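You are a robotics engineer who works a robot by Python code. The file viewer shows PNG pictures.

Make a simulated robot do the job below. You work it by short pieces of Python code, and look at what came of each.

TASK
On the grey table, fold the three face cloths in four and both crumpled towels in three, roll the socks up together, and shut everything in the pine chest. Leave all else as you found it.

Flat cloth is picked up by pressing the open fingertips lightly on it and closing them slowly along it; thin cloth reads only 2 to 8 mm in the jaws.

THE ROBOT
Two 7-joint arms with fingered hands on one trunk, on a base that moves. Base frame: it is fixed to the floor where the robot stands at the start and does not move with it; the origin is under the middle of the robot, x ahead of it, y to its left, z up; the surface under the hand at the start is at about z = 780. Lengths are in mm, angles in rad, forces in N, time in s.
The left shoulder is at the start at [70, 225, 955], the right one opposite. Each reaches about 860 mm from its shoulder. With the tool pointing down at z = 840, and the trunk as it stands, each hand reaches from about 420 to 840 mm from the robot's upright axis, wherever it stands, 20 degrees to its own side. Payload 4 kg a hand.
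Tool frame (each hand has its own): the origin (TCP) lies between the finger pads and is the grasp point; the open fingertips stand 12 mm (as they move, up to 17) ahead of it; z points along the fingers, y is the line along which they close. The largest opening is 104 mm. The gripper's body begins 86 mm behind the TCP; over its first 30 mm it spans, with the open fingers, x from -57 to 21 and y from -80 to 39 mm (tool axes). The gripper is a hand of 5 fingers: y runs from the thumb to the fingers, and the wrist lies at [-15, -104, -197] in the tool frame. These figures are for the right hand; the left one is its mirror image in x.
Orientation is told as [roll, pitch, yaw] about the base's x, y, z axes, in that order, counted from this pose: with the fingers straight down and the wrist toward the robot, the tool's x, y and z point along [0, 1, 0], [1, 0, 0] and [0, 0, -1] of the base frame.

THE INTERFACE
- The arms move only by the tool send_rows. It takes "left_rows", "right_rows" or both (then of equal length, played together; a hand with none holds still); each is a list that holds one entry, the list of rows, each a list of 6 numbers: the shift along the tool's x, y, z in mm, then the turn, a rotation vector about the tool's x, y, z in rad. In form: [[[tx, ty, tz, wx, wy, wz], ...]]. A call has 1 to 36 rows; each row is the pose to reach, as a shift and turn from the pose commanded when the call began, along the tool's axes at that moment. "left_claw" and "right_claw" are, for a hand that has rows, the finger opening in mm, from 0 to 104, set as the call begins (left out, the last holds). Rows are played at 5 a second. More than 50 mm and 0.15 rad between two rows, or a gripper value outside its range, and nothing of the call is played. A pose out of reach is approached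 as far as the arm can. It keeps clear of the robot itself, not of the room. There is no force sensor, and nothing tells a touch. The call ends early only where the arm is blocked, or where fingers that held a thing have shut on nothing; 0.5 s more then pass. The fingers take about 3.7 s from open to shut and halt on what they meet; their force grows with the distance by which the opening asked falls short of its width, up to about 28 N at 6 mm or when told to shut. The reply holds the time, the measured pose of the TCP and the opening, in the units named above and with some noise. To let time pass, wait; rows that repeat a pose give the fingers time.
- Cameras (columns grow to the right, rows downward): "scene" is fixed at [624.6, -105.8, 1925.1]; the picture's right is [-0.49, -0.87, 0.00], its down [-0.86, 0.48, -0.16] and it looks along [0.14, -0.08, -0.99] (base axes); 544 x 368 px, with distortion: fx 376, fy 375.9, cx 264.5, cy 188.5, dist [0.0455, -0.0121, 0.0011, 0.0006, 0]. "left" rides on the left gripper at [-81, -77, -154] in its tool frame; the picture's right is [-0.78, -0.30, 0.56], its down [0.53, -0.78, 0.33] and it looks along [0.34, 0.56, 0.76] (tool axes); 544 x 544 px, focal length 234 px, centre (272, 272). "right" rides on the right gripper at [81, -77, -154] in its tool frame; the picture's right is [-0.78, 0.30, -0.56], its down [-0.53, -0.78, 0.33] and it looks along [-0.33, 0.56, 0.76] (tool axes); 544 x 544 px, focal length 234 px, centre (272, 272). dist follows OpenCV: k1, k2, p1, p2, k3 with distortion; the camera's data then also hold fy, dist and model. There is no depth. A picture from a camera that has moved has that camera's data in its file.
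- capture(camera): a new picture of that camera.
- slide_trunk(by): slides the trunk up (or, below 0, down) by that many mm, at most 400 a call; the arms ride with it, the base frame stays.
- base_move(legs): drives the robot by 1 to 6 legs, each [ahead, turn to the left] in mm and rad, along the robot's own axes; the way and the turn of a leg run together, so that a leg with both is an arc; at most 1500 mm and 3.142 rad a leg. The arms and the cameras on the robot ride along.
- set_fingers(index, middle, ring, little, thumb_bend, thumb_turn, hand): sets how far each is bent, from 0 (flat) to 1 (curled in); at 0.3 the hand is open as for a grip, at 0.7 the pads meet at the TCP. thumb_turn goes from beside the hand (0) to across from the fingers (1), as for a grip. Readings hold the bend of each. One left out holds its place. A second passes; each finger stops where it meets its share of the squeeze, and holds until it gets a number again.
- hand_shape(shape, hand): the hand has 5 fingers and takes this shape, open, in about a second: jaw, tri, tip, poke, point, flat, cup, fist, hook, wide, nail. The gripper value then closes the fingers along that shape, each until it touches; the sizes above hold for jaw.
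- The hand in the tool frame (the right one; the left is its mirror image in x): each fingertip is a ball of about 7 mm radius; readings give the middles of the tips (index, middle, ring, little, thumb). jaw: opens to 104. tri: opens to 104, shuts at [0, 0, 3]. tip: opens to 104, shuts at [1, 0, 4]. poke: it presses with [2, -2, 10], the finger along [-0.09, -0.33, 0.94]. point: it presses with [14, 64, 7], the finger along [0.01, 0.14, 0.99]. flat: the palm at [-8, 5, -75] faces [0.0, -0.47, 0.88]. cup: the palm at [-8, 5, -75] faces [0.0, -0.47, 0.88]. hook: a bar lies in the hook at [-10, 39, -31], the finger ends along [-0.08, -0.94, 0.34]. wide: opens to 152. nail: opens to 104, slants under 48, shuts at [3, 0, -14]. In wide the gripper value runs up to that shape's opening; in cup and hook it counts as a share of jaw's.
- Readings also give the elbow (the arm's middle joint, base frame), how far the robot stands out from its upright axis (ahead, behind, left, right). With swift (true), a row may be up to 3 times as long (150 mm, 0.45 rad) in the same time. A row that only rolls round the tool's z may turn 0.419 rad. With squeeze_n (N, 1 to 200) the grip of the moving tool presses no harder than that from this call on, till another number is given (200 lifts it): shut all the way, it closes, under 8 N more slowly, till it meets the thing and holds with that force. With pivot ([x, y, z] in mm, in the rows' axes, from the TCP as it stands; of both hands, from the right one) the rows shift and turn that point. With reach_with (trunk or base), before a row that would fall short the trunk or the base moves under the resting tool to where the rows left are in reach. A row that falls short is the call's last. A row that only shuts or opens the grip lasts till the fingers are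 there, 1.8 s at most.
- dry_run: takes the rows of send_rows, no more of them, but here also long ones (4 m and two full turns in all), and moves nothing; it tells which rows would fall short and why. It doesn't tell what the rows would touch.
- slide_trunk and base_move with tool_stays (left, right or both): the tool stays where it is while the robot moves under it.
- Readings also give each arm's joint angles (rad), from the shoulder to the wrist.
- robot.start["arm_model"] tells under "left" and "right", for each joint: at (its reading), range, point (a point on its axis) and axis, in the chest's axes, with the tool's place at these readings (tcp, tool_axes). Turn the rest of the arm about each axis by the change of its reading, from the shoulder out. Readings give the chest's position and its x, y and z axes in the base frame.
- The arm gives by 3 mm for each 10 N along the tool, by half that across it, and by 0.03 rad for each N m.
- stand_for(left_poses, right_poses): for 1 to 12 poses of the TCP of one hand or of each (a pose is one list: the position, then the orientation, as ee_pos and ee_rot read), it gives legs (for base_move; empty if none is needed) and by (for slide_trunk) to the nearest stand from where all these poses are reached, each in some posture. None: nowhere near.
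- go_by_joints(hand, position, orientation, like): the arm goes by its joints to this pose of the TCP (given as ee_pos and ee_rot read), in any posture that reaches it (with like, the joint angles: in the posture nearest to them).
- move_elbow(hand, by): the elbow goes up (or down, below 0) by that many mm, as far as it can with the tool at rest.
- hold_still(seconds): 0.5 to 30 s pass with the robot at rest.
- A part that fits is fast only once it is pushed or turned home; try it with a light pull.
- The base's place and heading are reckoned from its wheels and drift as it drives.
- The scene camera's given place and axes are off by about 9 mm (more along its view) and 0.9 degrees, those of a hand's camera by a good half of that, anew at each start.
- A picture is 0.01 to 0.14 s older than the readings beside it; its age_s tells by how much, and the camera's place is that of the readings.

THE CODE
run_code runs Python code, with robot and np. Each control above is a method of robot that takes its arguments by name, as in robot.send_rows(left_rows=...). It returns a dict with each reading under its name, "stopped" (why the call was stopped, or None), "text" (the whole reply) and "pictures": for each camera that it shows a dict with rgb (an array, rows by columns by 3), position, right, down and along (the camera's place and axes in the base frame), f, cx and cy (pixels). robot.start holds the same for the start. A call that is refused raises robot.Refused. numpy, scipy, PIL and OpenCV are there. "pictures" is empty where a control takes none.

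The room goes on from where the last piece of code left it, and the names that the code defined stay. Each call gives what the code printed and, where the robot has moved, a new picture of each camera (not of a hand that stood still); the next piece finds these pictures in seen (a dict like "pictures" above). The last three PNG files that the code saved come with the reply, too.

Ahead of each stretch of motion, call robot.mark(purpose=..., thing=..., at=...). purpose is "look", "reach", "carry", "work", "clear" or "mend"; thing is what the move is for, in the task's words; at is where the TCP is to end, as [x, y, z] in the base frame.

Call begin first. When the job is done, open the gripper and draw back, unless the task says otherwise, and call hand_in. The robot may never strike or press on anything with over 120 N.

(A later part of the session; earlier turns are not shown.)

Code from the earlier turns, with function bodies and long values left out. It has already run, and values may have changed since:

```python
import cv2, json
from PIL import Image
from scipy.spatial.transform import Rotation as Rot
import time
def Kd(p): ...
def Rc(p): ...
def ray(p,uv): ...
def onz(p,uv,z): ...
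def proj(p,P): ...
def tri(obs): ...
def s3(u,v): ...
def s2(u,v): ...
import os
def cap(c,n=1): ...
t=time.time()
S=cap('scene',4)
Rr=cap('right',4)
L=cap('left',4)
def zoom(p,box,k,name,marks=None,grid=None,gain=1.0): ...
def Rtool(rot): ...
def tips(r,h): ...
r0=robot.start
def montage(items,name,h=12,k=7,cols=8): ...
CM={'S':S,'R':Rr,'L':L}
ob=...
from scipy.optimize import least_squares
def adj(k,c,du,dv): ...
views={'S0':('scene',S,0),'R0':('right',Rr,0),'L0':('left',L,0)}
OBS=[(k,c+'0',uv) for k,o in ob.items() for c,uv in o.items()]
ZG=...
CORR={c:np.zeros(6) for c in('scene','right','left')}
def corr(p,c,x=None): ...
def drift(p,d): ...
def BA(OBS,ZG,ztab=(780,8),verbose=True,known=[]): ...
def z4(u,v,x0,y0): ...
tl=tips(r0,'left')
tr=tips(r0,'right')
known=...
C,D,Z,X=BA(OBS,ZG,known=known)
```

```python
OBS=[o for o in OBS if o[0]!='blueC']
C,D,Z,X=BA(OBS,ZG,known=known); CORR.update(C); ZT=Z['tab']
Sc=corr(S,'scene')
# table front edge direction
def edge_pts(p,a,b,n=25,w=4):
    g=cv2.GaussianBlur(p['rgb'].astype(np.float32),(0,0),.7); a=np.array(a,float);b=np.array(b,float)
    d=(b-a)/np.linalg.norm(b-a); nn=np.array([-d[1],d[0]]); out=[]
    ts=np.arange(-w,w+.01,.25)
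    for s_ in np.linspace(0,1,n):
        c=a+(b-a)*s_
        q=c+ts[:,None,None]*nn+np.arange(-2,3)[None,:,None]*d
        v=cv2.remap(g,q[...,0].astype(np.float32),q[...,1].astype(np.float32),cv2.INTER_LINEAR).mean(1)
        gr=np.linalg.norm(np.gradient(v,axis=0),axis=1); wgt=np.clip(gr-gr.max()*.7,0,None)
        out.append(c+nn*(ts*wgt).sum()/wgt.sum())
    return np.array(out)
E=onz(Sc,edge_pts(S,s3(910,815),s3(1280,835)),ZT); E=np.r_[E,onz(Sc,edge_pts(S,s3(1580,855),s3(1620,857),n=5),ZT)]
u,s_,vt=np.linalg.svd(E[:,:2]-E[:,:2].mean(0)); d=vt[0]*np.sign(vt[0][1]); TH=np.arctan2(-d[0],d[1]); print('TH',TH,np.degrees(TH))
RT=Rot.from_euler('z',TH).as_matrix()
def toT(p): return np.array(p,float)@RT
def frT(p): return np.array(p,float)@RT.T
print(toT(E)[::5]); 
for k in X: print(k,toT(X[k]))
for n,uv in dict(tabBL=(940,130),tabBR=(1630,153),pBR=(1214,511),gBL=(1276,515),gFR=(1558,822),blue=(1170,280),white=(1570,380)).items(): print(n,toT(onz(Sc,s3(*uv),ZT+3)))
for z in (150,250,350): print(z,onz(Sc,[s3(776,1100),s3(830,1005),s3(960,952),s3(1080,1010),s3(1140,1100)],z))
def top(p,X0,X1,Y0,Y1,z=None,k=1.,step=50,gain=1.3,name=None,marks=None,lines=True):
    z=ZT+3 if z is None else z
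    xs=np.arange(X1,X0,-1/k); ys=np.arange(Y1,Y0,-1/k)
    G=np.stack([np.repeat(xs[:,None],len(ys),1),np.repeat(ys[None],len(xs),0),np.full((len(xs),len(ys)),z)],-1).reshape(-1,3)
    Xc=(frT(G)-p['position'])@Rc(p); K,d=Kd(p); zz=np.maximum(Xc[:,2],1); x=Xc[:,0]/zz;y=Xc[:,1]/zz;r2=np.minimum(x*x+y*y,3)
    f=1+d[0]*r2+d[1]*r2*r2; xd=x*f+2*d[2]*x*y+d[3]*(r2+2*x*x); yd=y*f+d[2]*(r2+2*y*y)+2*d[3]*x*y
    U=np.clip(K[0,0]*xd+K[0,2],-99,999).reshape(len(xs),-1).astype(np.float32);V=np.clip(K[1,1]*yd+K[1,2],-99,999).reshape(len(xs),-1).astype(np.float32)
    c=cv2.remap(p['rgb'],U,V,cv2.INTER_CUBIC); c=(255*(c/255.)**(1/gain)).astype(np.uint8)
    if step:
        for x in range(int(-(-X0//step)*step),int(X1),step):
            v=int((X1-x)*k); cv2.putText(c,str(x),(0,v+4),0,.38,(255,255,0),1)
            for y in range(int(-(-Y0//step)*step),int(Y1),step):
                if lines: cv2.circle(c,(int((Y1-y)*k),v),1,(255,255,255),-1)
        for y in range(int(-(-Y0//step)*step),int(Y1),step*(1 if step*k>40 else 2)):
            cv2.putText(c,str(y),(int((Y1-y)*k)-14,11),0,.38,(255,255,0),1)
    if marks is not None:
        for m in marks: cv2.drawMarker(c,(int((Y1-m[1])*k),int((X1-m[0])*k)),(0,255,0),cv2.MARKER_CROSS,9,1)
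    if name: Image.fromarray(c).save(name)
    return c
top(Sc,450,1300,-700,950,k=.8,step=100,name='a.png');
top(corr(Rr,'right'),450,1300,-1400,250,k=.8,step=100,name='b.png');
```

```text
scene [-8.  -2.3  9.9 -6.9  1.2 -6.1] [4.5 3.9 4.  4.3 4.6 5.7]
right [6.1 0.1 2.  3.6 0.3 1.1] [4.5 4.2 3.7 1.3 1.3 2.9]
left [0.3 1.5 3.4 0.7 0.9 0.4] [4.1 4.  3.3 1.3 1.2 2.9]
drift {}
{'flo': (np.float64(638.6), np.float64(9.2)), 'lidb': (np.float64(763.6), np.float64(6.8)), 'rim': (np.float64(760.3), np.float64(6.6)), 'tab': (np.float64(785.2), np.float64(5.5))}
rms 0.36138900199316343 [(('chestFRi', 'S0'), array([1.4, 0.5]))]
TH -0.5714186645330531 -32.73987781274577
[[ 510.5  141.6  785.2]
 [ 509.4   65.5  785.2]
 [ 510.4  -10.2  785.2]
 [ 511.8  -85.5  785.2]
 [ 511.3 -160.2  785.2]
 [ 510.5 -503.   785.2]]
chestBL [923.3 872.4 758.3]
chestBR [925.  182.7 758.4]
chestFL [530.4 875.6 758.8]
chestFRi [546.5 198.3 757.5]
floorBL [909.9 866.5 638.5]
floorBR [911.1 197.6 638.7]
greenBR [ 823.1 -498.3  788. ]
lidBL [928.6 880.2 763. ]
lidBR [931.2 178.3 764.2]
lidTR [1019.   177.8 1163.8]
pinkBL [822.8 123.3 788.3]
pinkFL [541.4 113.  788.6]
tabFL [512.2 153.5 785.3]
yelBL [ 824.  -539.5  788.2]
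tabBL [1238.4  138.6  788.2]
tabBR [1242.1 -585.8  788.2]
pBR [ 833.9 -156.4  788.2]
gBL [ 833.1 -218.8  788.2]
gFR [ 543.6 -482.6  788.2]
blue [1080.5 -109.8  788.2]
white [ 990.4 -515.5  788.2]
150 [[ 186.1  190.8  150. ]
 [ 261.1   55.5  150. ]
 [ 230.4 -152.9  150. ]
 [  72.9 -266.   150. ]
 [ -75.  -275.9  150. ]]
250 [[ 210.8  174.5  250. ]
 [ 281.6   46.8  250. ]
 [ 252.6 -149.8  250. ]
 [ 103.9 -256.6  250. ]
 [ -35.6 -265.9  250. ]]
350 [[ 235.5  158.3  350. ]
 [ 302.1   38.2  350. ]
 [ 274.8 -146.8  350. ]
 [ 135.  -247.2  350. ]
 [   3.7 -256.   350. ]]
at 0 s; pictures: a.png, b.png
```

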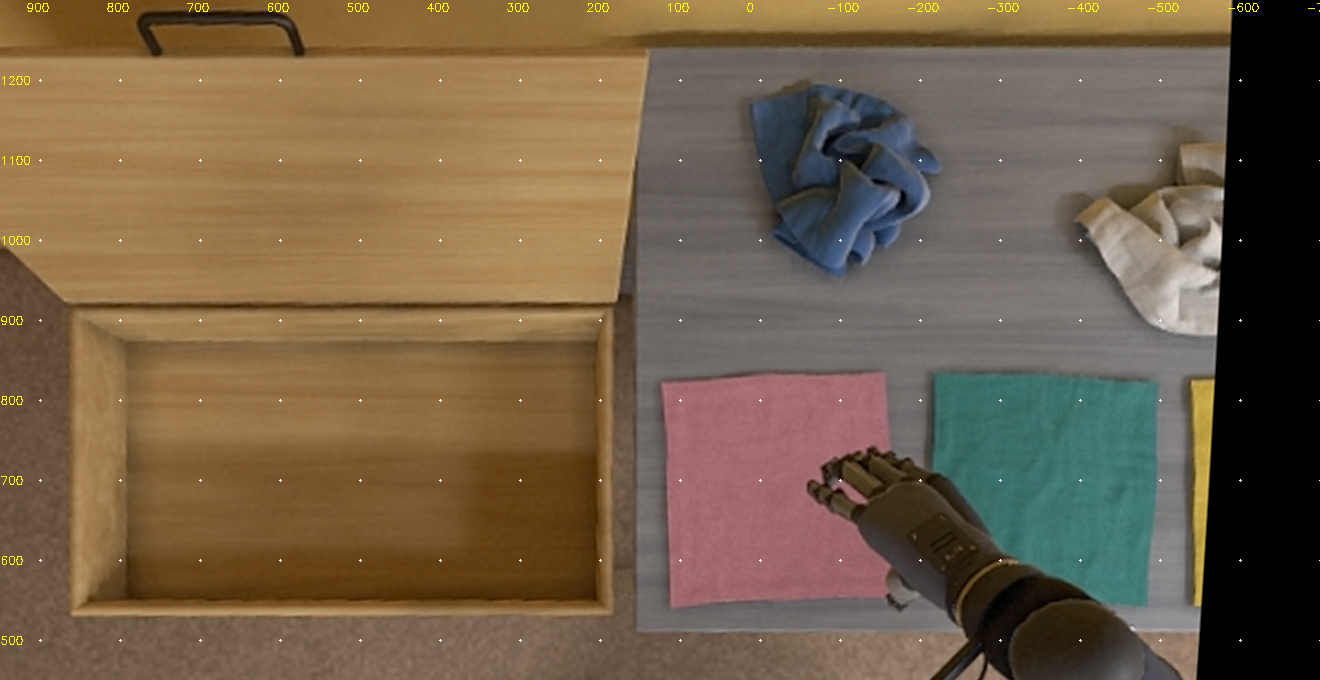

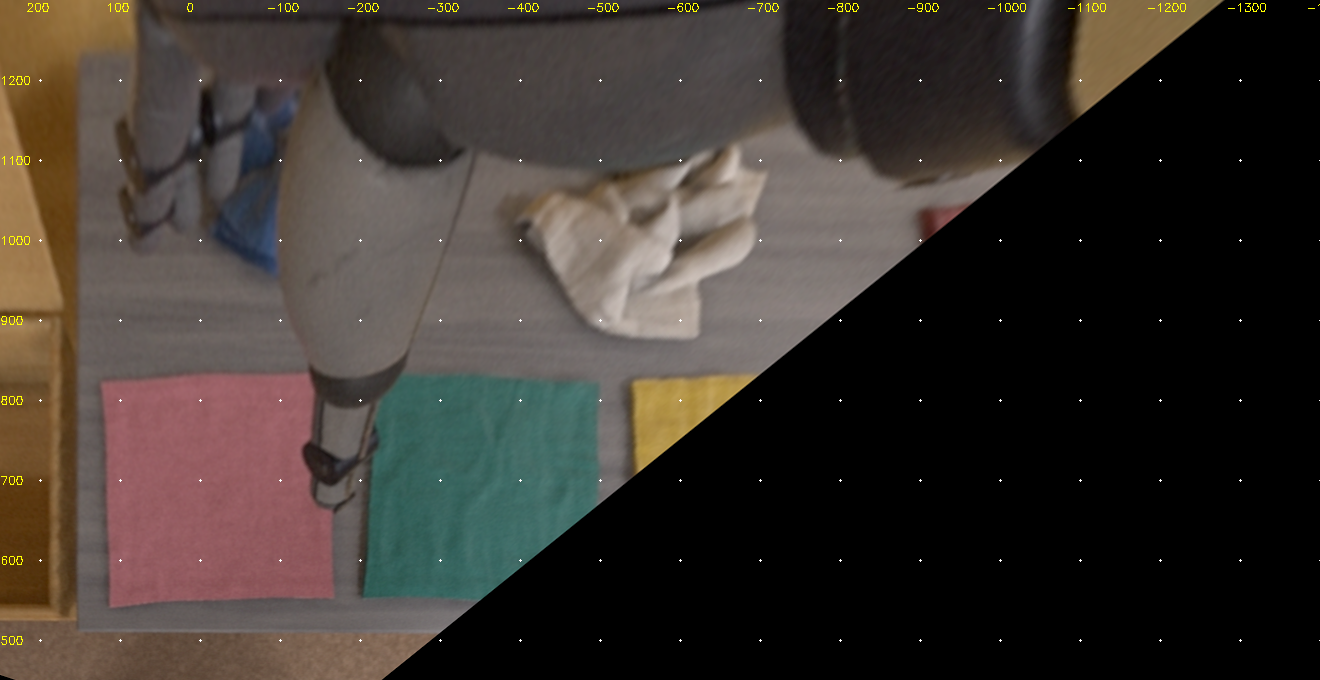

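```python
AM=robot.start['arm_model']
def _rv(a,t):
    K=np.array([[0,-a[2],a[1]],[a[2],0,-a[0]],[-a[1],a[0],0]]); return np.eye(3)+np.sin(t)*K+(1-np.cos(t))*K@K
for h in AM:
    m=AM[h]; m['ax']=np.array([np.array(a)/np.linalg.norm(a) for a in m['axis']]); m['pt']=np.array(m['point']); m['rg']=np.array(m['range'])
    u,_,vt=np.linalg.svd(np.array(m['tool_axes']).T); m['R0']=u@vt
def fk(h,q):
    m=AM[h];R=np.eye(3);t=np.zeros(3);A=[];Pp=[]
    for i in range(7):
        A.append(R@m['ax'][i]);Pp.append(R@m['pt'][i]+t)
        Ri=_rv(m['ax'][i],q[i]-m['at'][i]); t=t+R@(m['pt'][i]-Ri@m['pt'][i]); R=R@Ri
    return R@m['tcp']+t,R@m['R0'],np.array(A),np.array(Pp)
def ik(h,p,R,q0,it=60):
    m=AM[h];q=np.array(q0,float);lo,hi=m['rg'].T; mid=(lo+hi)/2;half=(hi-lo)/2
    for i in range(it):
        pp,RR,A,Pp=fk(h,q); e=np.r_[(p-pp)/300,Rot.from_matrix(R@RR.T).as_rotvec()]
        J=np.vstack([np.cross(A,pp-Pp).T/300,A.T]); Ji=J.T@np.linalg.inv(J@J.T+1e-4*np.eye(6))
        n=-((q-mid)/half)**5*.3 if i<it-8 else 0*q
        dq=Ji@e+(np.eye(7)-Ji@J)@n; dq*=min(1,.3/(np.abs(dq).max()+1e-9)); q=np.clip(q+dq,lo+.02,hi-.02)
    pp,RR,A,Pp=fk(h,q)
    return q,np.linalg.norm(p-pp)+300*np.linalg.norm(Rot.from_matrix(R@RR.T).as_rotvec()),np.minimum(q-lo,hi-q).min(),Pp
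B0=np.array([[0,1,0],[1,0,0],[0,0,-1.]]).T
def Ori(yaw=0,pitch=0,roll=0):
    "table frame, degrees; pitch>0: fingers point ahead (along the yawed x); roll>0: fingers point to the left"
    return Rot.from_euler('ZYX',[yaw,-pitch,roll],degrees=True).as_matrix()@B0
def unOri(R):
    y,p,r=Rot.from_matrix(R@B0.T).as_euler('ZYX',degrees=True); return np.array([y,-p,r])
def test(h,stand,zs,p,R,q0=None):
    Rb=Rot.from_euler('z',stand[2],degrees=True).as_matrix()
    q,e,mg,Pp=ik(h,(np.array(p,float)-[stand[0],stand[1],zs])@Rb,Rb.T@R,AM[h]['at'] if q0 is None else q0)
    return q,e,mg,Pp@Rb.T+[stand[0],stand[1],zs]
np.set_printoptions(precision=2)
for zs in (955,1100,1250):
  for sx in (60,150):
    st=(sx,-190,0);out=[]
    for h,p,o in [('left',(690,95,795),(0,0)),('right',(690,-135,795),(0,0)),('left',(690,-240,795),(0,0)),('right',(690,-470,795),(0,0)),('right',(690,-135,950),(0,0)),('right',(600,-135,800),(0,40)),('right',(670,-20,795),(90,0)),('left',(670,-20,795),(-90,0)),('right',(670,-350,795),(90,0)),('left',(670,-350,795),(-90,0)),('right',(1050,-300,795),(0,20))]:
        q,e,mg,Pp=test(h,st,zs,p,Ori(*o)); out.append(f'{mg:.2f}' if e<2 else f'X{e:.0f}')
    print(zs,sx,out)
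print(robot.dry_run(left_rows=[[[0,0,100,0,0,0]]])['text'])
```

```text
955 60 ['0.77', 'X361', '0.53', '0.18', 'X358', 'X434', 'X476', '0.51', 'X64', '0.20', 'X634']
955 150 ['0.50', 'X300', '0.56', '0.34', 'X285', 'X446', 'X389', '0.62', '0.07', '0.43', 'X483']
1100 60 ['0.91', 'X454', '0.51', 'X12', 'X357', 'X594', 'X550', '0.66', 'X211', '0.15', 'X769']
1100 150 ['0.55', 'X406', '0.55', '0.13', 'X296', 'X544', 'X475', '0.79', 'X86', '0.42', 'X586']
1250 60 ['1.17', 'X621', '0.40', 'X299', 'X449', 'X749', 'X686', '0.68', 'X436', 'X60', 'X885']
1250 150 ['0.82', 'X591', '0.54', 'X221', 'X401', 'X685', 'X624', '0.92', 'X343', '0.30', 'X755']
every row is in reach
left fingertips at the last pose, as now bent (base frame): [[650.0, 144.0, 1051.0], [651.0, 161.0, 1050.0], [652.0, 178.0, 1054.0], [649.0, 193.0, 1073.0], [533.0, 150.0, 1052.0]]
at 0 s; pictures: scene
```

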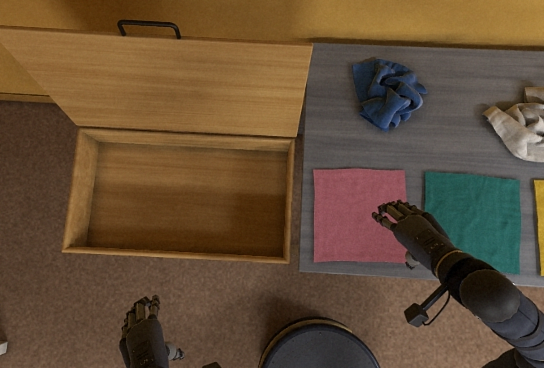

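```python
print(fk('right',AM['left']['at'])[:2])
QN=np.array([1.4,.5,-1.2,1.2,1.3,-1.2,.3])
for zs in (955,1100,1250):
    st=(105,31,0);out=[]
    for h,p,o in [('left',(690,95,795),(0,0)),('right',(690,-135,795),(0,0)),('right',(690,-135,950),(0,0)),('right',(790,-135,950),(0,0)),('right',(600,-135,800),(0,40)),('right',(670,-20,795),(90,0)),('left',(670,-20,795),(-90,0)),('left',(670,-20,795),(-90,40)),('right',(670,-20,795),(90,40)),('left',(820,290,650),(0,0)),('left',(640,290,650),(0,0)),('left',(640,290,650),(-90,20))]:
        q,e,mg,Pp=test(h,st,zs,p,Ori(*o),QN); out.append(f'{mg:.2f}' if e<2 else f'X{e:.0f}')
    print(zs,out)
print(test('right',st,955,(690,-135,950),Ori(),QN)); print(test('left',st,955,(690,95,950),Ori(),QN)[0])
from scipy.interpolate import PchipInterpolator
from scipy.spatial.transform import Slerp, RotationSpline
HS=('left','right')
LAST=dict(robot.start); CMD={}; DR=np.zeros(3)   # DR: drift (dx,dy,mrad) believed base frame -> true start frame
def _D(): return Rot.from_euler('z',DR[2]/1000).as_matrix(),np.array([DR[0],DR[1],0])
def b2T(p): R,t=_D(); return toT(np.array(p,float)@R.T+t)
def T2b(p): R,t=_D(); return (frT(p)-t)@R
def Rb2T(R): return RT.T@_D()[0]@R
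def RT2b(R): return _D()[0].T@RT@R
def sync(hs=HS):
    for h in hs: CMD[h]=(np.array(LAST[h+'_ee_pos'],float),Rtool(LAST[h+'_ee_rot']))
sync()
def pose(h): return b2T(LAST[h+'_ee_pos']),Rb2T(Rtool(LAST[h+'_ee_rot']))
def cpose(h): return b2T(CMD[h][0]),Rb2T(CMD[h][1])
def tipsT(h): return b2T(tips(LAST,h))
def stand():
    x,y,t=LAST['robot x, y, heading']; p=b2T([x,y,0]); return np.array([p[0],p[1],np.degrees(t+DR[2]/1000-TH)])
def upd(r):
    LAST.update({k:v for k,v in r.items() if k!='pictures'})
    if r.get('stopped'): print('STOPPED:',r['stopped'])
    return r
def show(hs=HS,j=False):
    for h in hs:
        p,R=pose(h); print(h[0].upper(),'t',LAST['time_s'],'p',p.round(1),'ypr',unOri(R).round(1),'dev',(p-cpose(h)[0]).round(1),'open',LAST[h+'_opening'],'bend',LAST[h+'_bend'],*(['q',LAST[h+'_joint angles']] if j else []))
def cam(c,n=2):
    p=corr(cap(c,n),c); return p if c=='scene' else drift(p,DR)
def path(p0,R0,wps,v=40,w=.12,n=None,ease=True):
    "smooth path through waypoints [(p,R or None)], table frame; returns function of s in 0..1 and its length in rows"
    P=[np.array(p0,float)];Rs=[R0]
    for p,R in wps: P.append(np.array(p,float)); Rs.append(R)
    P=np.array(P); d=np.r_[0,np.cumsum(np.linalg.norm(np.diff(P,axis=0),axis=1)+1e-3)]
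    if Rs[-1] is None: Rs[-1]=[R for R in Rs if R is not None][-1]
    ix=[i for i,R in enumerate(Rs) if R is not None]
    Rs=Slerp(d[ix],Rot.from_matrix(np.array([Rs[i] for i in ix])))(d)
    seg=np.maximum(np.diff(d)/v,(Rs[1:]*Rs[:-1].inv()).magnitude()/w)+1e-3; t=np.r_[0,np.cumsum(seg)]
    fp=PchipInterpolator(t/t[-1],P); fr=Slerp(t/t[-1],Rs)
    return fp,fr,t/t[-1],t[-1]
def plan(v=36,w=.11,ease=1.5,**W):
    "W: left=[(p,R),..], right=[..]; hands with as many waypoints pass them together"
    F={h:path(*cpose(h),W[h],v,w) for h in W}
    same=len({len(W[h]) for h in W})==1
    if same:
        seg=np.max([np.diff(F[h][2])*F[h][3] for h in W],0); T=seg.sum(); tt=np.r_[0,np.cumsum(seg)]/T
    else: T=max(F[h][3] for h in W)
    n=int(np.ceil(T+ease))
    while True:
        u=(np.arange(n*8)+.5)/8; vel=np.minimum(1,np.minimum(u,n-u)/max(ease,1e-3)); s=np.cumsum(vel)[7::8]/vel.sum(); s=np.clip(s,0,1)
        out={};ok=True
        for h in W:
            fp,fr,th,_=F[h]
            if same and len(th)>2: fp=PchipInterpolator(tt,fp(th)); fr=Slerp(tt,fr(th))
            P=fp(s);R=fr(s); out[h]=(P,R.as_matrix()); p0,R0=cpose(h)
            Pa=np.vstack([p0,P]);Ra=Rot.from_matrix(np.concatenate([[R0],out[h][1]]))
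            if np.linalg.norm(np.diff(Pa,axis=0),axis=1).max()>48 or (Ra[1:]*Ra[:-1].inv()).magnitude().max()>.143: ok=False
        if ok: return out
        n+=1
def rows_of(h,P,R):
    p0,R0=cpose(h)
    return [[*map(float,(p-p0)@R0),*map(float,Rot.from_matrix(R0.T@r).as_rotvec())] for p,r in zip(P,R)]
def play(out,claw=None,dry=False,**kw):
    n=len(next(iter(out.values()))[0]); claw=claw or {}
    for i in range(0,n,36):
        a={h+'_rows':[rows_of(h,out[h][0][i:i+36],out[h][1][i:i+36])] for h in out}
        if dry:
            t=robot.dry_run(**a)['text']; print('dry',n,'rows:',' | '.join(l for l in t.split('\n') if 'fingertips at' not in l)); return
        if i==0: a.update({h+'_claw':float(c) for h,c in claw.items()})
        r=upd(robot.send_rows(**a,**kw))
        for h in out:
            k=min(i+35,n-1); CMD[h]=(T2b(out[h][0][k]),RT2b(out[h][1][k]))
            if r['stopped'] or np.linalg.norm(CMD[h][0]-LAST[h+'_ee_pos'])>12: print('resync',h,pose(h)[0]-cpose(h)[0],r['text'][:400]); sync([h])
        if r['stopped']: return r
    return r
def go(claw=None,dry=False,v=36,w=.11,ease=1.5,kw={},**W): return play(plan(v,w,ease,**W),claw,dry,**kw)
def grip(n=1,kw={},**c): return play({h:(np.array([cpose(h)[0]]*n),np.array([cpose(h)[1]]*n)) for h in c},c,**kw)
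def mark(purpose,thing,at): robot.mark(purpose=purpose,thing=thing,at=[float(x) for x in T2b(at)])
def drive(legs,**kw):
    r=upd(robot.base_move(legs=[[float(a),float(np.radians(b))] for a,b in legs],**kw)); sync(); print('stand',stand()); return r
def sim_legs(st,legs):
    x,y,t=st
    for a,b in legs:
        for i in range(50): t+=b/100; x+=a/50*np.cos(np.radians(t)); y+=a/50*np.sin(np.radians(t)); t+=b/100
    return np.array([x,y,t])
print(stand(),sim_legs(stand(),[(110,-32.6)])); show()
```

```text
(array([ 591.61, -150.13,  199.89]), array([[ 0.,  1., -0.],
       [ 1., -0.,  0.],
       [ 0., -0., -1.]]))
955 ['0.60', '0.64', '0.53', '0.59', 'X21', '0.65', '0.65', '0.67', '0.67', '0.99', '0.51', '0.53']
1100 ['0.65', '0.70', '0.63', '0.71', '0.25', '0.78', '0.63', '0.59', '0.66', '0.82', '0.77', '0.54']
1250 ['0.78', '0.97', '0.70', '0.87', '0.71', '0.73', '0.49', '0.37', '0.44', 'X142', '1.05', 'X61']
(array([ 1.98,  0.71, -1.54,  1.69,  1.38, -1.47,  0.98]), np.float64(2.1398599135620594e-13), np.float64(0.5345919875859366), array([[ 174.8 , -123.9 ,  955.1 ],
       [ 174.8 , -193.9 ,  955.11],
       [ 243.34, -258.73,  985.26],
       [ 414.9 , -394.87, 1061.38],
       [ 479.78, -324.16, 1093.46],
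       [ 585.59, -149.92, 1147.25],
       [ 618.74, -150.  , 1103.29]]))
[ 2.02  0.45 -1.59  1.59  1.39 -1.47  1.15]
[-1.89 -0.02 32.63] [102.26  30.48   0.03]
L t 0.0 p [ 416.7  446.5 1154.3] ypr [32.7  0.  -0.1] dev [0. 0. 0.] open 103.7 bend [0.3, 0.3, 0.3, 0.3, 0.3, 0.97]
R t 0.0 p [ 610.6    0.5 1162.7] ypr [32.9 -0.   0.1] dev [0. 0. 0.] open 103.7 bend [0.3, 0.3, 0.3, 0.3, 0.3, 0.97]
at 0 s; pictures: none, as the robot has not moved
```

```python
mark('reach','pink face cloth',(694,180,1270))
t=time.time()
r=drive([(110,-32.6)]); print(r['text'][:1500]); 
L1=cap('left',2);R1=cap('right',2)
r=upd(robot.slide_trunk(by=120)); sync(); show(j=True); print(time.time()-t)
L2=cap('left',2);R2=cap('right',2);S2=cap('scene',2); print(S2['position'])
```

```text
stand [102.39  30.65   0.08]
time_s: 2.3
left_ee_pos: [681.7, -223.8, 1153.8]
left_ee_rot: [0.0, 0.002, -0.569]
left_opening: 103.7
left_shape: jaw
left_bend: [0.3, 0.3, 0.3, 0.3, 0.3, 0.97]
left_fingertips: [[-5.7, 58.1, 2.5], [11.2, 59.3, 4.2], [27.5, 59.4, -0.3], [43.5, 56.6, -19.3], [-0.4, -58.6, 2.5]]
left_joint angles: [2.285, 0.384, -1.473, 1.012, 1.559, -1.709, 0.634]
left_elbow: [538.0, 83.0, 1161.0]
right_ee_pos: [356.3, -585.4, 1162.4]
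right_ee_rot: [0.002, 0.002, -0.569]
right_opening: 103.7
right_shape: jaw
right_bend: [0.3, 0.3, 0.3, 0.3, 0.3, 0.97]
right_fingertips: [[6.5, 57.8, 3.6], [-11.5, 58.5, 4.0], [-27.5, 59.0, -1.1], [-42.4, 56.8, -18.2], [-0.3, -59.4, 1.9]]
right_joint angles: [-0.478, 2.342, 1.189, 1.251, 1.88, -1.62, 0.401]
right_elbow: [19.0, -509.0, 1168.0]
trunk travel left (down, up): [-450.0, 490.0]
robot x, y, heading: [102.7, -29.6, -0.57]
stands out: [670.0, 270.0, 400.0, 520.0]
chest position: [102.3, -30.1, 954.7]
chest axes: [[0.8417, -0.54, -0.0006], [0.54, 0.8417, 0.0006], [0.0002, -0.0008, 1.0]]
L t 4.3 p [ 695.2  180.9 1273.1] ypr [ 0.1 -0.1 -0.1] dev [0. 0. 0.] open 103.7 bend [0.3, 0.3, 0.3, 0.3, 0.3, 0.97] q [2.283, 0.384, -1.471, 1.011, 1.557, -1.709, 0.632]
R t 4.3 p [ 615.9 -299.7 1282. ] ypr [ 0.  -0.1  0.1] dev [0. 0. 0.] open 103.7 bend [0.3, 0.3, 0.3, 0.3, 0.3, 0.97] q [-0.476, 2.342, 1.185, 1.253, 1.88, -1.618, 0.401]
4.370432138442993
[ 624.6 -105.8 1925.1]
at 4 s; pictures: scene, right, left
```

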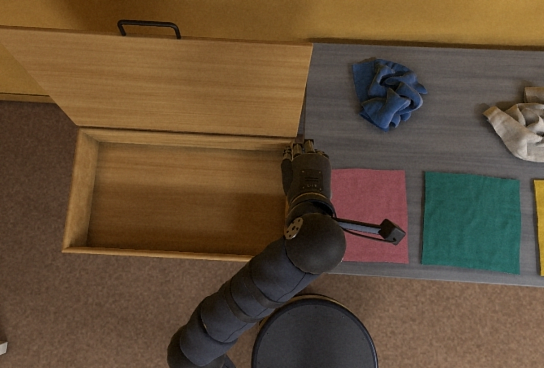

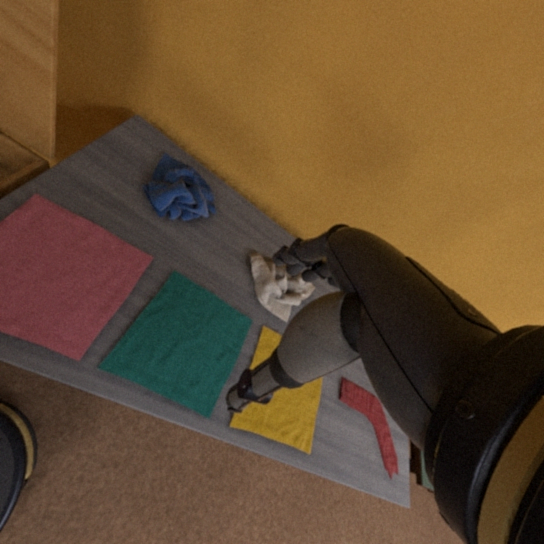

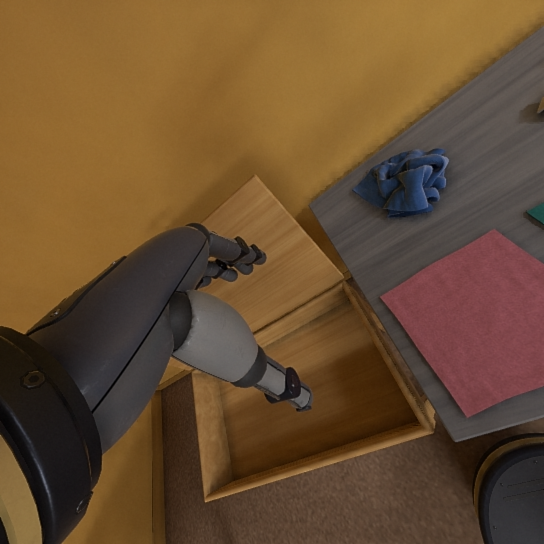

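```python
np.set_printoptions(precision=1)
views.update(L1=('left',L1,1),R1=('right',R1,1),L2=('left',L2,1),R2=('right',R2,1))
XT=dict(X)
for n,uv in dict(pinkBR=(1214,511),greenBL=(1276,515),greenFR=(1558,822)).items():
    XT[n]=onz(Sc,s3(*uv),ZT+3); ZG[n]=('tab',3)
XT['pinkFR']=frT([556,-166,788]);XT['greenFL']=frT([557,-205,788]);XT['tabBL']=frT([1240,153,785]);ZG.update(pinkFR=('tab',3),greenFL=('tab',3),tabBL=('tab',0))
views['S2']=('scene',S2,0)
cand=[]
for v,ks in dict(S2='pinkBR greenBL greenFR pinkFR greenFL',R0='pinkFR greenFL tabBL',L1='tabFL pinkFL pinkBL pinkBR greenBL tabBL lidTR chestFL',L2='tabFL pinkFL pinkBL pinkBR greenBL tabBL lidTR chestFL',R1='pinkBL pinkBR pinkFR greenFL greenBL greenBR greenFR tabBL',R2='pinkBL pinkBR pinkFR greenFL greenBL greenBR greenFR tabBL').items():
    c,p,g=views[v]; q=corr(p,c)
    for k in ks.split(): cand.append([k,v,proj(q,XT[k])])
montage([(f'{i} {k} {v}',views[v][1],uv) for i,(k,v,uv) in enumerate(cand)],'a.png')
top(corr(R2,'right'),450,1300,-1500,250,k=.7,step=100,name='b.png');
```

```text
at 4 s; pictures: a.png, b.png
```

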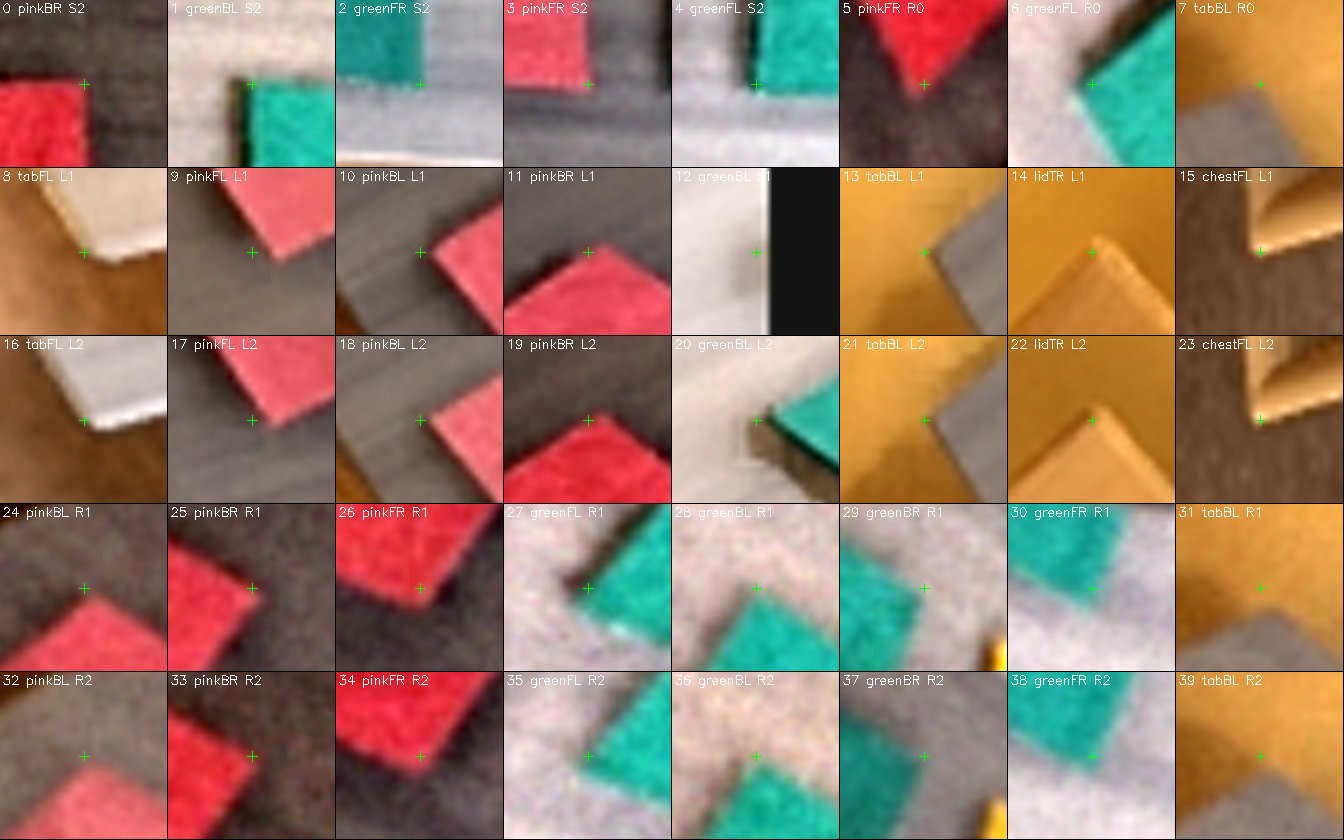

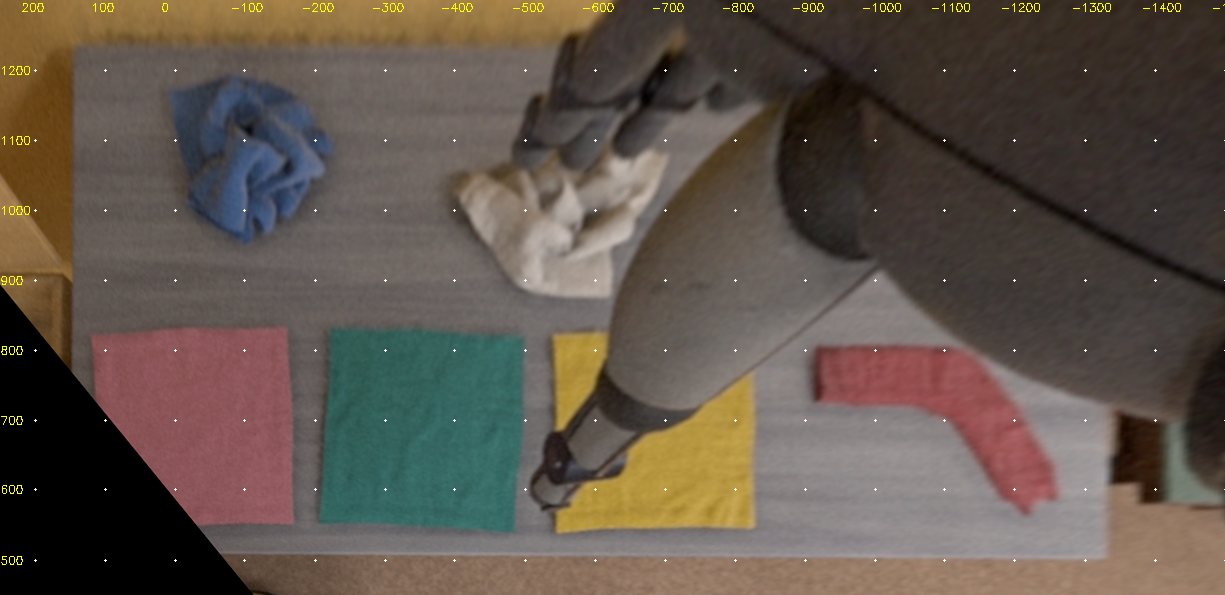

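```python
px={0:(84,82),1:(250,81),2:(421,85),3:(589,92),4:(756,95),5:(917,102),6:(1074,93),7:(1261,88),8:(93,264),9:(278,263),10:(431,253),11:(602,244),13:(932,256),14:(1099,234),15:(1254,258),16:(91,431),17:(274,429),18:(429,420),19:(600,414),20:(770,414),21:(932,423),22:(1100,403),23:(1253,425),24:(93,593),25:(261,599),26:(424,611),27:(576,603),28:(756,594),29:(925,597),30:(1094,608),31:(1275,606),32:(92,761),33:(260,765),34:(423,776),35:(579,768),36:(756,761),37:(925,762),38:(1094,774),39:(1274,771)}
def frommont(cand,px):
    return [(cand[i][0],cand[i][1],cand[i][2]+(np.array(q)-[84+168*(i%8),84+168*(i//8)])/7) for i,q in px.items()]
OBS+=frommont(cand,px)
OBS=[o for o in OBS if not(o[0]=='lidTR' and o[1] in('L1','L2'))]
C,D,Z,X=BA(OBS,ZG,known=known); CORR.update(C); ZT=Z['tab']; DR=D[1].copy(); Sc=corr(S,'scene')
XT={k:toT(X[k]) for k in X}
for k in X: print(k,XT[k])
print(stand())
```

```text
scene [-8.9 -2.  11.  -7.8 -0.4 -6.7] [4.  2.9 3.5 3.3 4.4 3.3]
right [ 8.1 -0.3  1.8  3.8  0.7  0.5] [3.1 2.4 2.7 1.1 1.  2.3]
left [4.7 1.1 4.6 0.6 2.  2.5] [3.  2.7 2.7 1.1 1.  2.4]
drift {1: array([ 0. , -0.6,  3.2])}
{'flo': (np.float64(640.0), np.float64(6.9)), 'lidb': (np.float64(764.2), np.float64(5.0)), 'rim': (np.float64(761.6), np.float64(4.6)), 'tab': (np.float64(784.5), np.float64(4.0))}
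rms 0.3301587985601194 [(('chestFRi', 'S0'), array([1.5, 0.6]))]
chestBL [924.5 872.1 759.7]
chestBR [924.5 183.5 759.5]
chestFL [532.2 876.2 760.4]
chestFRi [546.4 198.6 758.7]
floorBL [911.2 866.2 640.1]
floorBR [910.9 198.5 640. ]
greenBL [ 833.6 -217.9  788.1]
greenBR [ 823.6 -498.   787.5]
greenFL [ 553.8 -203.6  787.7]
greenFR [ 541.8 -484.3  787.4]
lidBL [930.1 880.2 763.8]
lidBR [931.1 179.  764.7]
lidTR [1019.5  178.4 1164.6]
pinkBL [822.7 123.9 788.6]
pinkBR [ 835.6 -157.2  786.9]
pinkFL [540.9 112.6 788.2]
pinkFR [ 553.  -168.   787.2]
tabBL [1240.1  152.1  783.8]
tabFL [512.3 155.2 784.3]
yelBL [ 824.7 -539.5  787.5]
[102.7  30.5   0.3]
at 4 s; pictures: none, as the robot has not moved
```

```python
def eul(RTab): return [float(x) for x in Rot.from_matrix(RT2b(RTab)@B0.T).as_euler('xyz')]
def byjoints(h,p,R,like=None):
    if like is None: like=test(h,stand(),LAST['chest position'][2],p,R,QN)[0]
    r=upd(robot.go_by_joints(hand=h,position=[float(x) for x in T2b(p)],orientation=eul(R),like=[float(x) for x in like]))
    if r['stopped']: sync([h])
    else: CMD[h]=(T2b(p),RT2b(R))
    return r
mark('reach','pink face cloth',(693,-137,930))
try:
    r=byjoints('right',(685,-150,930),Ori(2.5,0,5)); show(j=True)
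except robot.Refused as e: print('refused',e)
```

```text
L t 9.1 p [ 694.   182.5 1273.8] ypr [ 0.3 -0.  -0.1] dev [-1.  -0.1  0.7] open 103.7 bend [0.3, 0.3, 0.3, 0.3, 0.3, 0.97] q [2.283, 0.386, -1.473, 1.016, 1.559, -1.709, 0.635]
R t 9.1 p [ 684.7 -149.9  929.5] ypr [ 2.2 -0.2  5.1] dev [-0.3  0.1 -0.5] open 103.7 bend [0.3, 0.3, 0.3, 0.3, 0.3, 0.97] q [1.496, 0.866, -1.319, 1.871, 1.098, -1.335, 1.004]
at 9 s; pictures: scene, right
```

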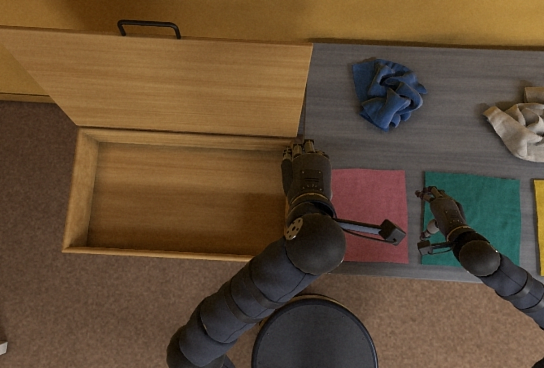

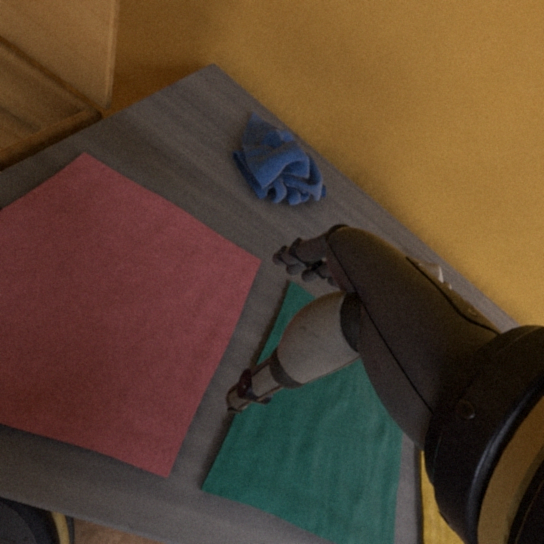

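```python
def refine(p,q,uv,dirs,L=(3,14)):
    "corner as the meeting of two edges; dirs: two image directions from the corner"
    uv=np.array(uv,float)
    for it in range(3):
        ls=[]
        for d in dirs:
            d=np.array(d)/np.linalg.norm(d); e=edge_pts(p,uv+d*(L[0]+2),uv+d*L[1],n=8,w=4 if it==0 else 2.5)
            c=e.mean(0); v=np.linalg.svd(e-c)[2][0]; ls.append((c,v))
        t=np.linalg.solve(np.c_[ls[0][1],-ls[1][1]],ls[1][0]-ls[0][0]); uv=ls[0][0]+t[0]*ls[0][1]
    return uv
def cdirs(q,k):
    P=XT[k]; a=[-1 if k[-2]=='B' else 1,0,0]; b=[0,-1 if k[-1]=='L' else 1,0]
    u=proj(q,frT(P)); return u,[proj(q,frT(P+10*np.array(a)))-u,proj(q,frT(P+10*np.array(b)))-u]
R3=cap('right',3); views['R3']=('right',R3,1); q=drift(corr(R3,'right'),DR); cand=[]
for k in 'pinkBL pinkBR pinkFR greenFL greenBL tabBL'.split():
    u,ds=cdirs(q,k); u2=refine(R3,q,u,ds); print(k,u2-u); cand.append((k,'R3',u2))
montage([(k,R3,u) for k,v,u in cand],'a.png')
OBS+=cand
C,D,Z,X=BA(OBS,ZG,known=known,ztab=(782,12)); CORR.update(C); ZT=Z['tab']; DR=D[1].copy(); Sc=corr(S,'scene'); XT={k:toT(X[k]) for k in X}
for k in X:
    if 'pink' in k: print(k,XT[k])
```

```text
pinkBL [0.1 0.3]
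pinkBR [-0.  -0.6]
pinkFR [-0.6 -0.3]
greenFL [-0.5  1.6]
greenBL [ 0.1 -0.4]
tabBL [-0.2  0. ]
scene [-9.3 -2.3 10.5 -7.6 -0.5 -6.6] [3.9 2.7 3.2 3.1 4.3 2.7]
right [ 8.2 -1.2  1.7  4.1  0.7  0.6] [2.9 1.3 2.3 0.8 1.  2.1]
left [4.  1.  4.4 0.6 2.  2.4] [2.5 2.5 2.5 1.  1.  2. ]
drift {1: array([ 0. , -0.8,  3.4])}
{'flo': (np.float64(640.2), np.float64(5.6)), 'lidb': (np.float64(764.3), np.float64(3.7)), 'rim': (np.float64(761.8), np.float64(3.4)), 'tab': (np.float64(784.9), np.float64(2.4))}
rms 0.3302338339520138 [(('chestFRi', 'S0'), array([1.5, 0.7]))]
pinkBL [822.5 124.1 788.6]
pinkBR [ 835.5 -156.6  787.6]
pinkFL [540.8 112.6 788.5]
pinkFR [ 553.1 -167.7  787.1]
at 9 s; pictures: a.png
```

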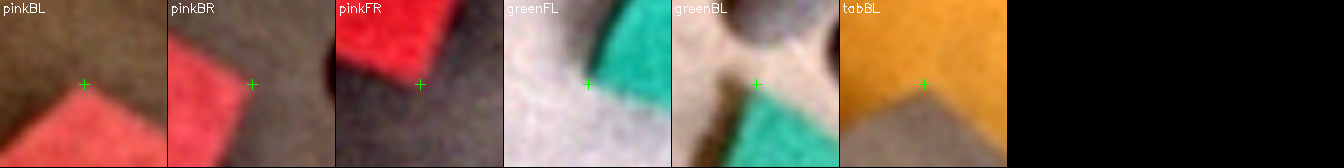

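```python
OL=Ori(2.5,0,-5);OR_=Ori(2.5,0,5)
pl=np.array([682.7,93,809]);pr=np.array([693.3,-137,809])
W=dict(left=[(pl+[0,8,80],OL),(pl,OL)],right=[(pr+[-2,-4,45],OR_),(pr,OR_)])
go(dry=True,**W)
mark('reach','pink face cloth',pl)
r=go(claw=dict(left=60,right=60),**W); show(j=True)
for h in HS: print(LAST[h+'_fingertips']); print(tipsT(h))
```

```text
dry 15 rows: every row is in reach
L t 13.1 p [682.   93.1 810.1] ypr [ 2.6 -0.  -5. ] dev [-0.7  0.1  1.1] open 60.9 bend [0.47, 0.47, 0.47, 0.47, 0.46, 1.0] q [1.583, 0.517, -1.803, 1.787, 0.873, -1.171, 1.555]
R t 13.1 p [ 693.5 -137.5  808.7] ypr [ 2.3 -0.2  5.2] dev [ 0.2 -0.5 -0.3] open 59.8 bend [0.47, 0.47, 0.47, 0.48, 0.47, 1.0] q [1.293, 0.826, -1.428, 1.822, 0.86, -1.138, 1.098]
[[-6.5, 36.3, 4.2], [11.0, 36.6, 3.9], [27.2, 38.0, -0.1], [41.4, 40.1, -12.3], [-0.1, -37.5, 2.8]]
[[718.6  87.9 806.5]
 [718.1 105.4 805.3]
 [718.8 121.9 807.8]
 [720.2 137.2 818.8]
 [644.6  91.  807.3]]
[[5.9, 36.9, 4.6], [-11.8, 37.0, 2.9], [-26.9, 38.5, -0.3], [-40.9, 35.7, -10.6], [-0.3, -38.1, 2.7]]
[[ 730.1 -129.7  804.5]
 [ 730.9 -147.5  804.6]
 [ 733.  -162.8  806.4]
 [ 730.9 -177.7  815.4]
 [ 655.4 -139.1  806.1]]
at 13 s; pictures: scene, right, left
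```

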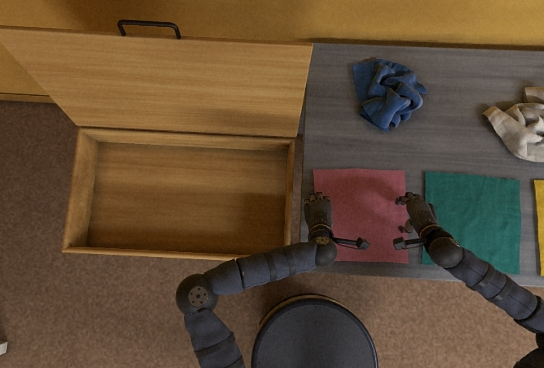

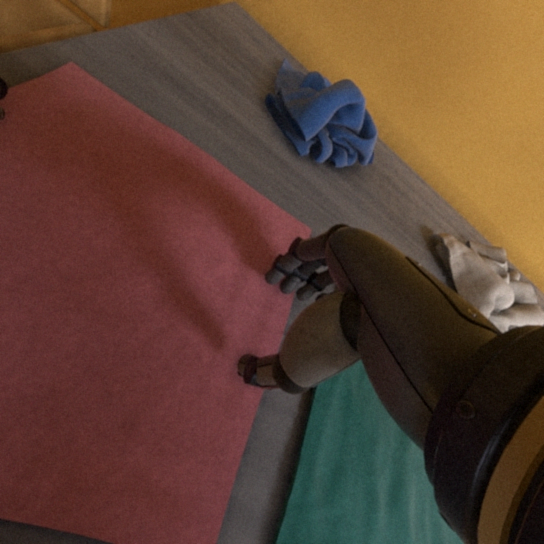

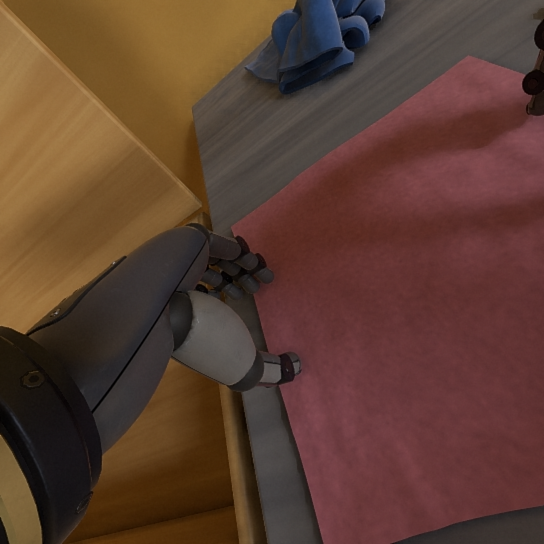

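```python
OL=Ori(2.5,1.2,-5);OR_=Ori(2.5,1.2,5)
pl[2]=pr[2]=796
r=go(left=[(pl,OL)],right=[(pr,OR_)],v=8,ease=.5); show()
for h in HS: print(LAST[h+'_fingertips']); print(tipsT(h)[:,2])
```

```text
L t 14.1 p [681.9  94.  797.3] ypr [ 2.6  1.  -4.9] dev [-0.8  1.   1.3] open 60.9 bend [0.47, 0.47, 0.47, 0.47, 0.46, 1.0]
R t 14.1 p [ 693.6 -136.9  795.9] ypr [2.3 1.1 5.2] dev [ 0.3  0.1 -0.1] open 59.8 bend [0.47, 0.47, 0.47, 0.48, 0.47, 1.0]
[[-6.5, 36.3, 4.2], [11.0, 36.6, 3.9], [27.2, 38.0, -0.1], [41.4, 40.1, -12.3], [-0.1, -37.5, 2.8]]
[794.3 793.1 795.7 806.7 793.9]
[[5.9, 36.9, 4.6], [-11.8, 37.0, 2.9], [-26.9, 38.5, -0.3], [-40.9, 35.7, -10.6], [-0.3, -38.1, 2.7]]
[792.6 792.6 794.5 803.4 792.5]
at 14 s; pictures: scene, right, left
```

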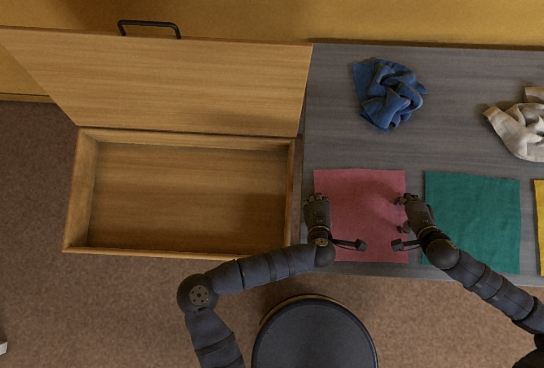

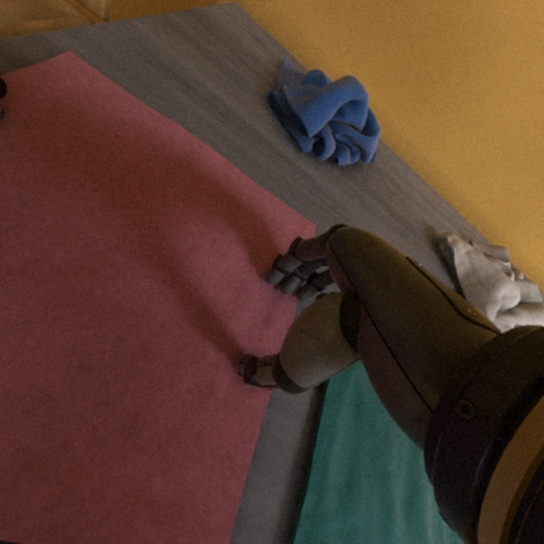

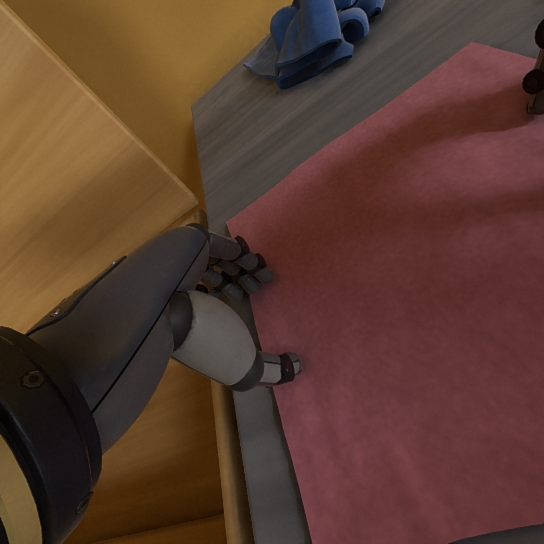

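```python
R4=cap('right',3);L4=cap('left',3); views['R4']=('right',R4,1);views['L4']=('left',L4,1)
cand=[]
for v,ks in (('R4','pinkBL'),('L4','pinkBL pinkBR')):
    c,p,g=views[v]; q=drift(corr(p,c),DR)
    for k in ks.split():
        u,ds=cdirs(q,k); u2=refine(p,q,u,ds); print(k,u2-u); cand.append((k,v,u2))
OBS+=cand
C,D,Z,X=BA(OBS,ZG,known=known,ztab=(782,12))
pl[2]=791.5;pr[2]=792
r=go(left=[(pl,OL)],right=[(pr,OR_)],v=8,ease=.5); show()
for h in HS: print(LAST[h+'_fingertips']); print(tipsT(h)[:,2])
```

```text
pinkBL [1.  1.3]
pinkBL [1.3 0.2]
pinkBR [0.6 1.2]
scene [-8.4 -2.   9.7 -8.  -0.5 -7.2] [3.8 2.6 3.  3.1 4.3 2.5]
right [ 8.7 -0.4  0.9  4.   0.9  1.5] [2.7 1.1 2.1 0.7 0.9 1.7]
left [3.7 1.5 3.5 0.3 1.7 2.9] [2.4 1.6 2.3 0.8 0.9 1.7]
drift {1: array([ 0.6, -1.3,  3.5])}
{'flo': (np.float64(638.5), np.float64(5.4)), 'lidb': (np.float64(763.0), np.float64(3.5)), 'rim': (np.float64(760.3), np.float64(3.0)), 'tab': (np.float64(783.1), np.float64(1.7))}
rms 0.3332903201252095 [(('chestFRi', 'S0'), array([1.5, 0.7]))]
L t 15.0 p [682.2  93.8 795. ] ypr [ 2.6  1.1 -4.9] dev [-0.5  0.8  3.5] open 60.9 bend [0.47, 0.47, 0.47, 0.47, 0.46, 1.0]
R t 15.0 p [ 693.2 -137.   794.7] ypr [2.3 1.2 5.3] dev [-0.1  0.   2.7] open 59.8 bend [0.47, 0.47, 0.47, 0.48, 0.48, 1.0]
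[[-6.5, 36.3, 4.2], [11.0, 36.6, 3.9], [27.2, 38.0, -0.1], [41.4, 40.1, -12.3], [-0.1, -37.5, 2.8]]
[792.1 790.9 793.5 804.5 791.5]
[[5.9, 36.9, 4.6], [-11.8, 37.0, 2.9], [-26.9, 38.5, -0.3], [-40.9, 35.7, -10.6], [-0.3, -38.1, 2.7]]
[791.4 791.5 793.3 802.2 791.2]
at 15 s; pictures: scene
```

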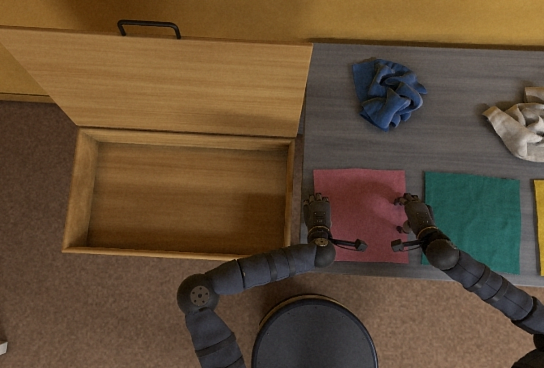

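```python
CORR.update(C); ZT=782.; DRold=DR.copy(); DR=D[1].copy(); Sc=corr(S,'scene'); XT={k:toT(X[k]) for k in X}
mark('work','pink face cloth',pl)
r=grip(n=3,left=0,right=0); show()
for h in HS: print(LAST[h+'_fingertips']); print(tipsT(h)[:,2])
```

```text
L t 18.7 p [682.5  92.8 795.8] ypr [ 2.5  1.4 -5.1] dev [-0.9 -0.2  4.3] open 0.0 bend [0.69, 0.71, 0.72, 0.72, 0.68, 1.0]
R t 18.7 p [ 693.6 -136.   794.4] ypr [2.5 1.4 5. ] dev [-0.5  1.1  2.4] open 0.0 bend [0.7, 0.72, 0.72, 0.47, 0.65, 1.0]
[[-5.9, 3.0, 4.2], [13.0, 3.7, 4.1], [27.4, 0.9, 1.4], [42.6, 1.9, -11.2], [-1.1, -13.3, 3.9]]
[792.2 790.7 792.  803.2 791.7]
[[7.7, 2.4, 3.4], [-13.2, 1.0, 2.9], [-27.3, -1.0, -0.2], [-43.2, 39.4, -11.6], [0.2, -14.7, 2.8]]
[791.7 790.4 792.2 803.1 791.3]
at 19 s; pictures: scene, right, left
```

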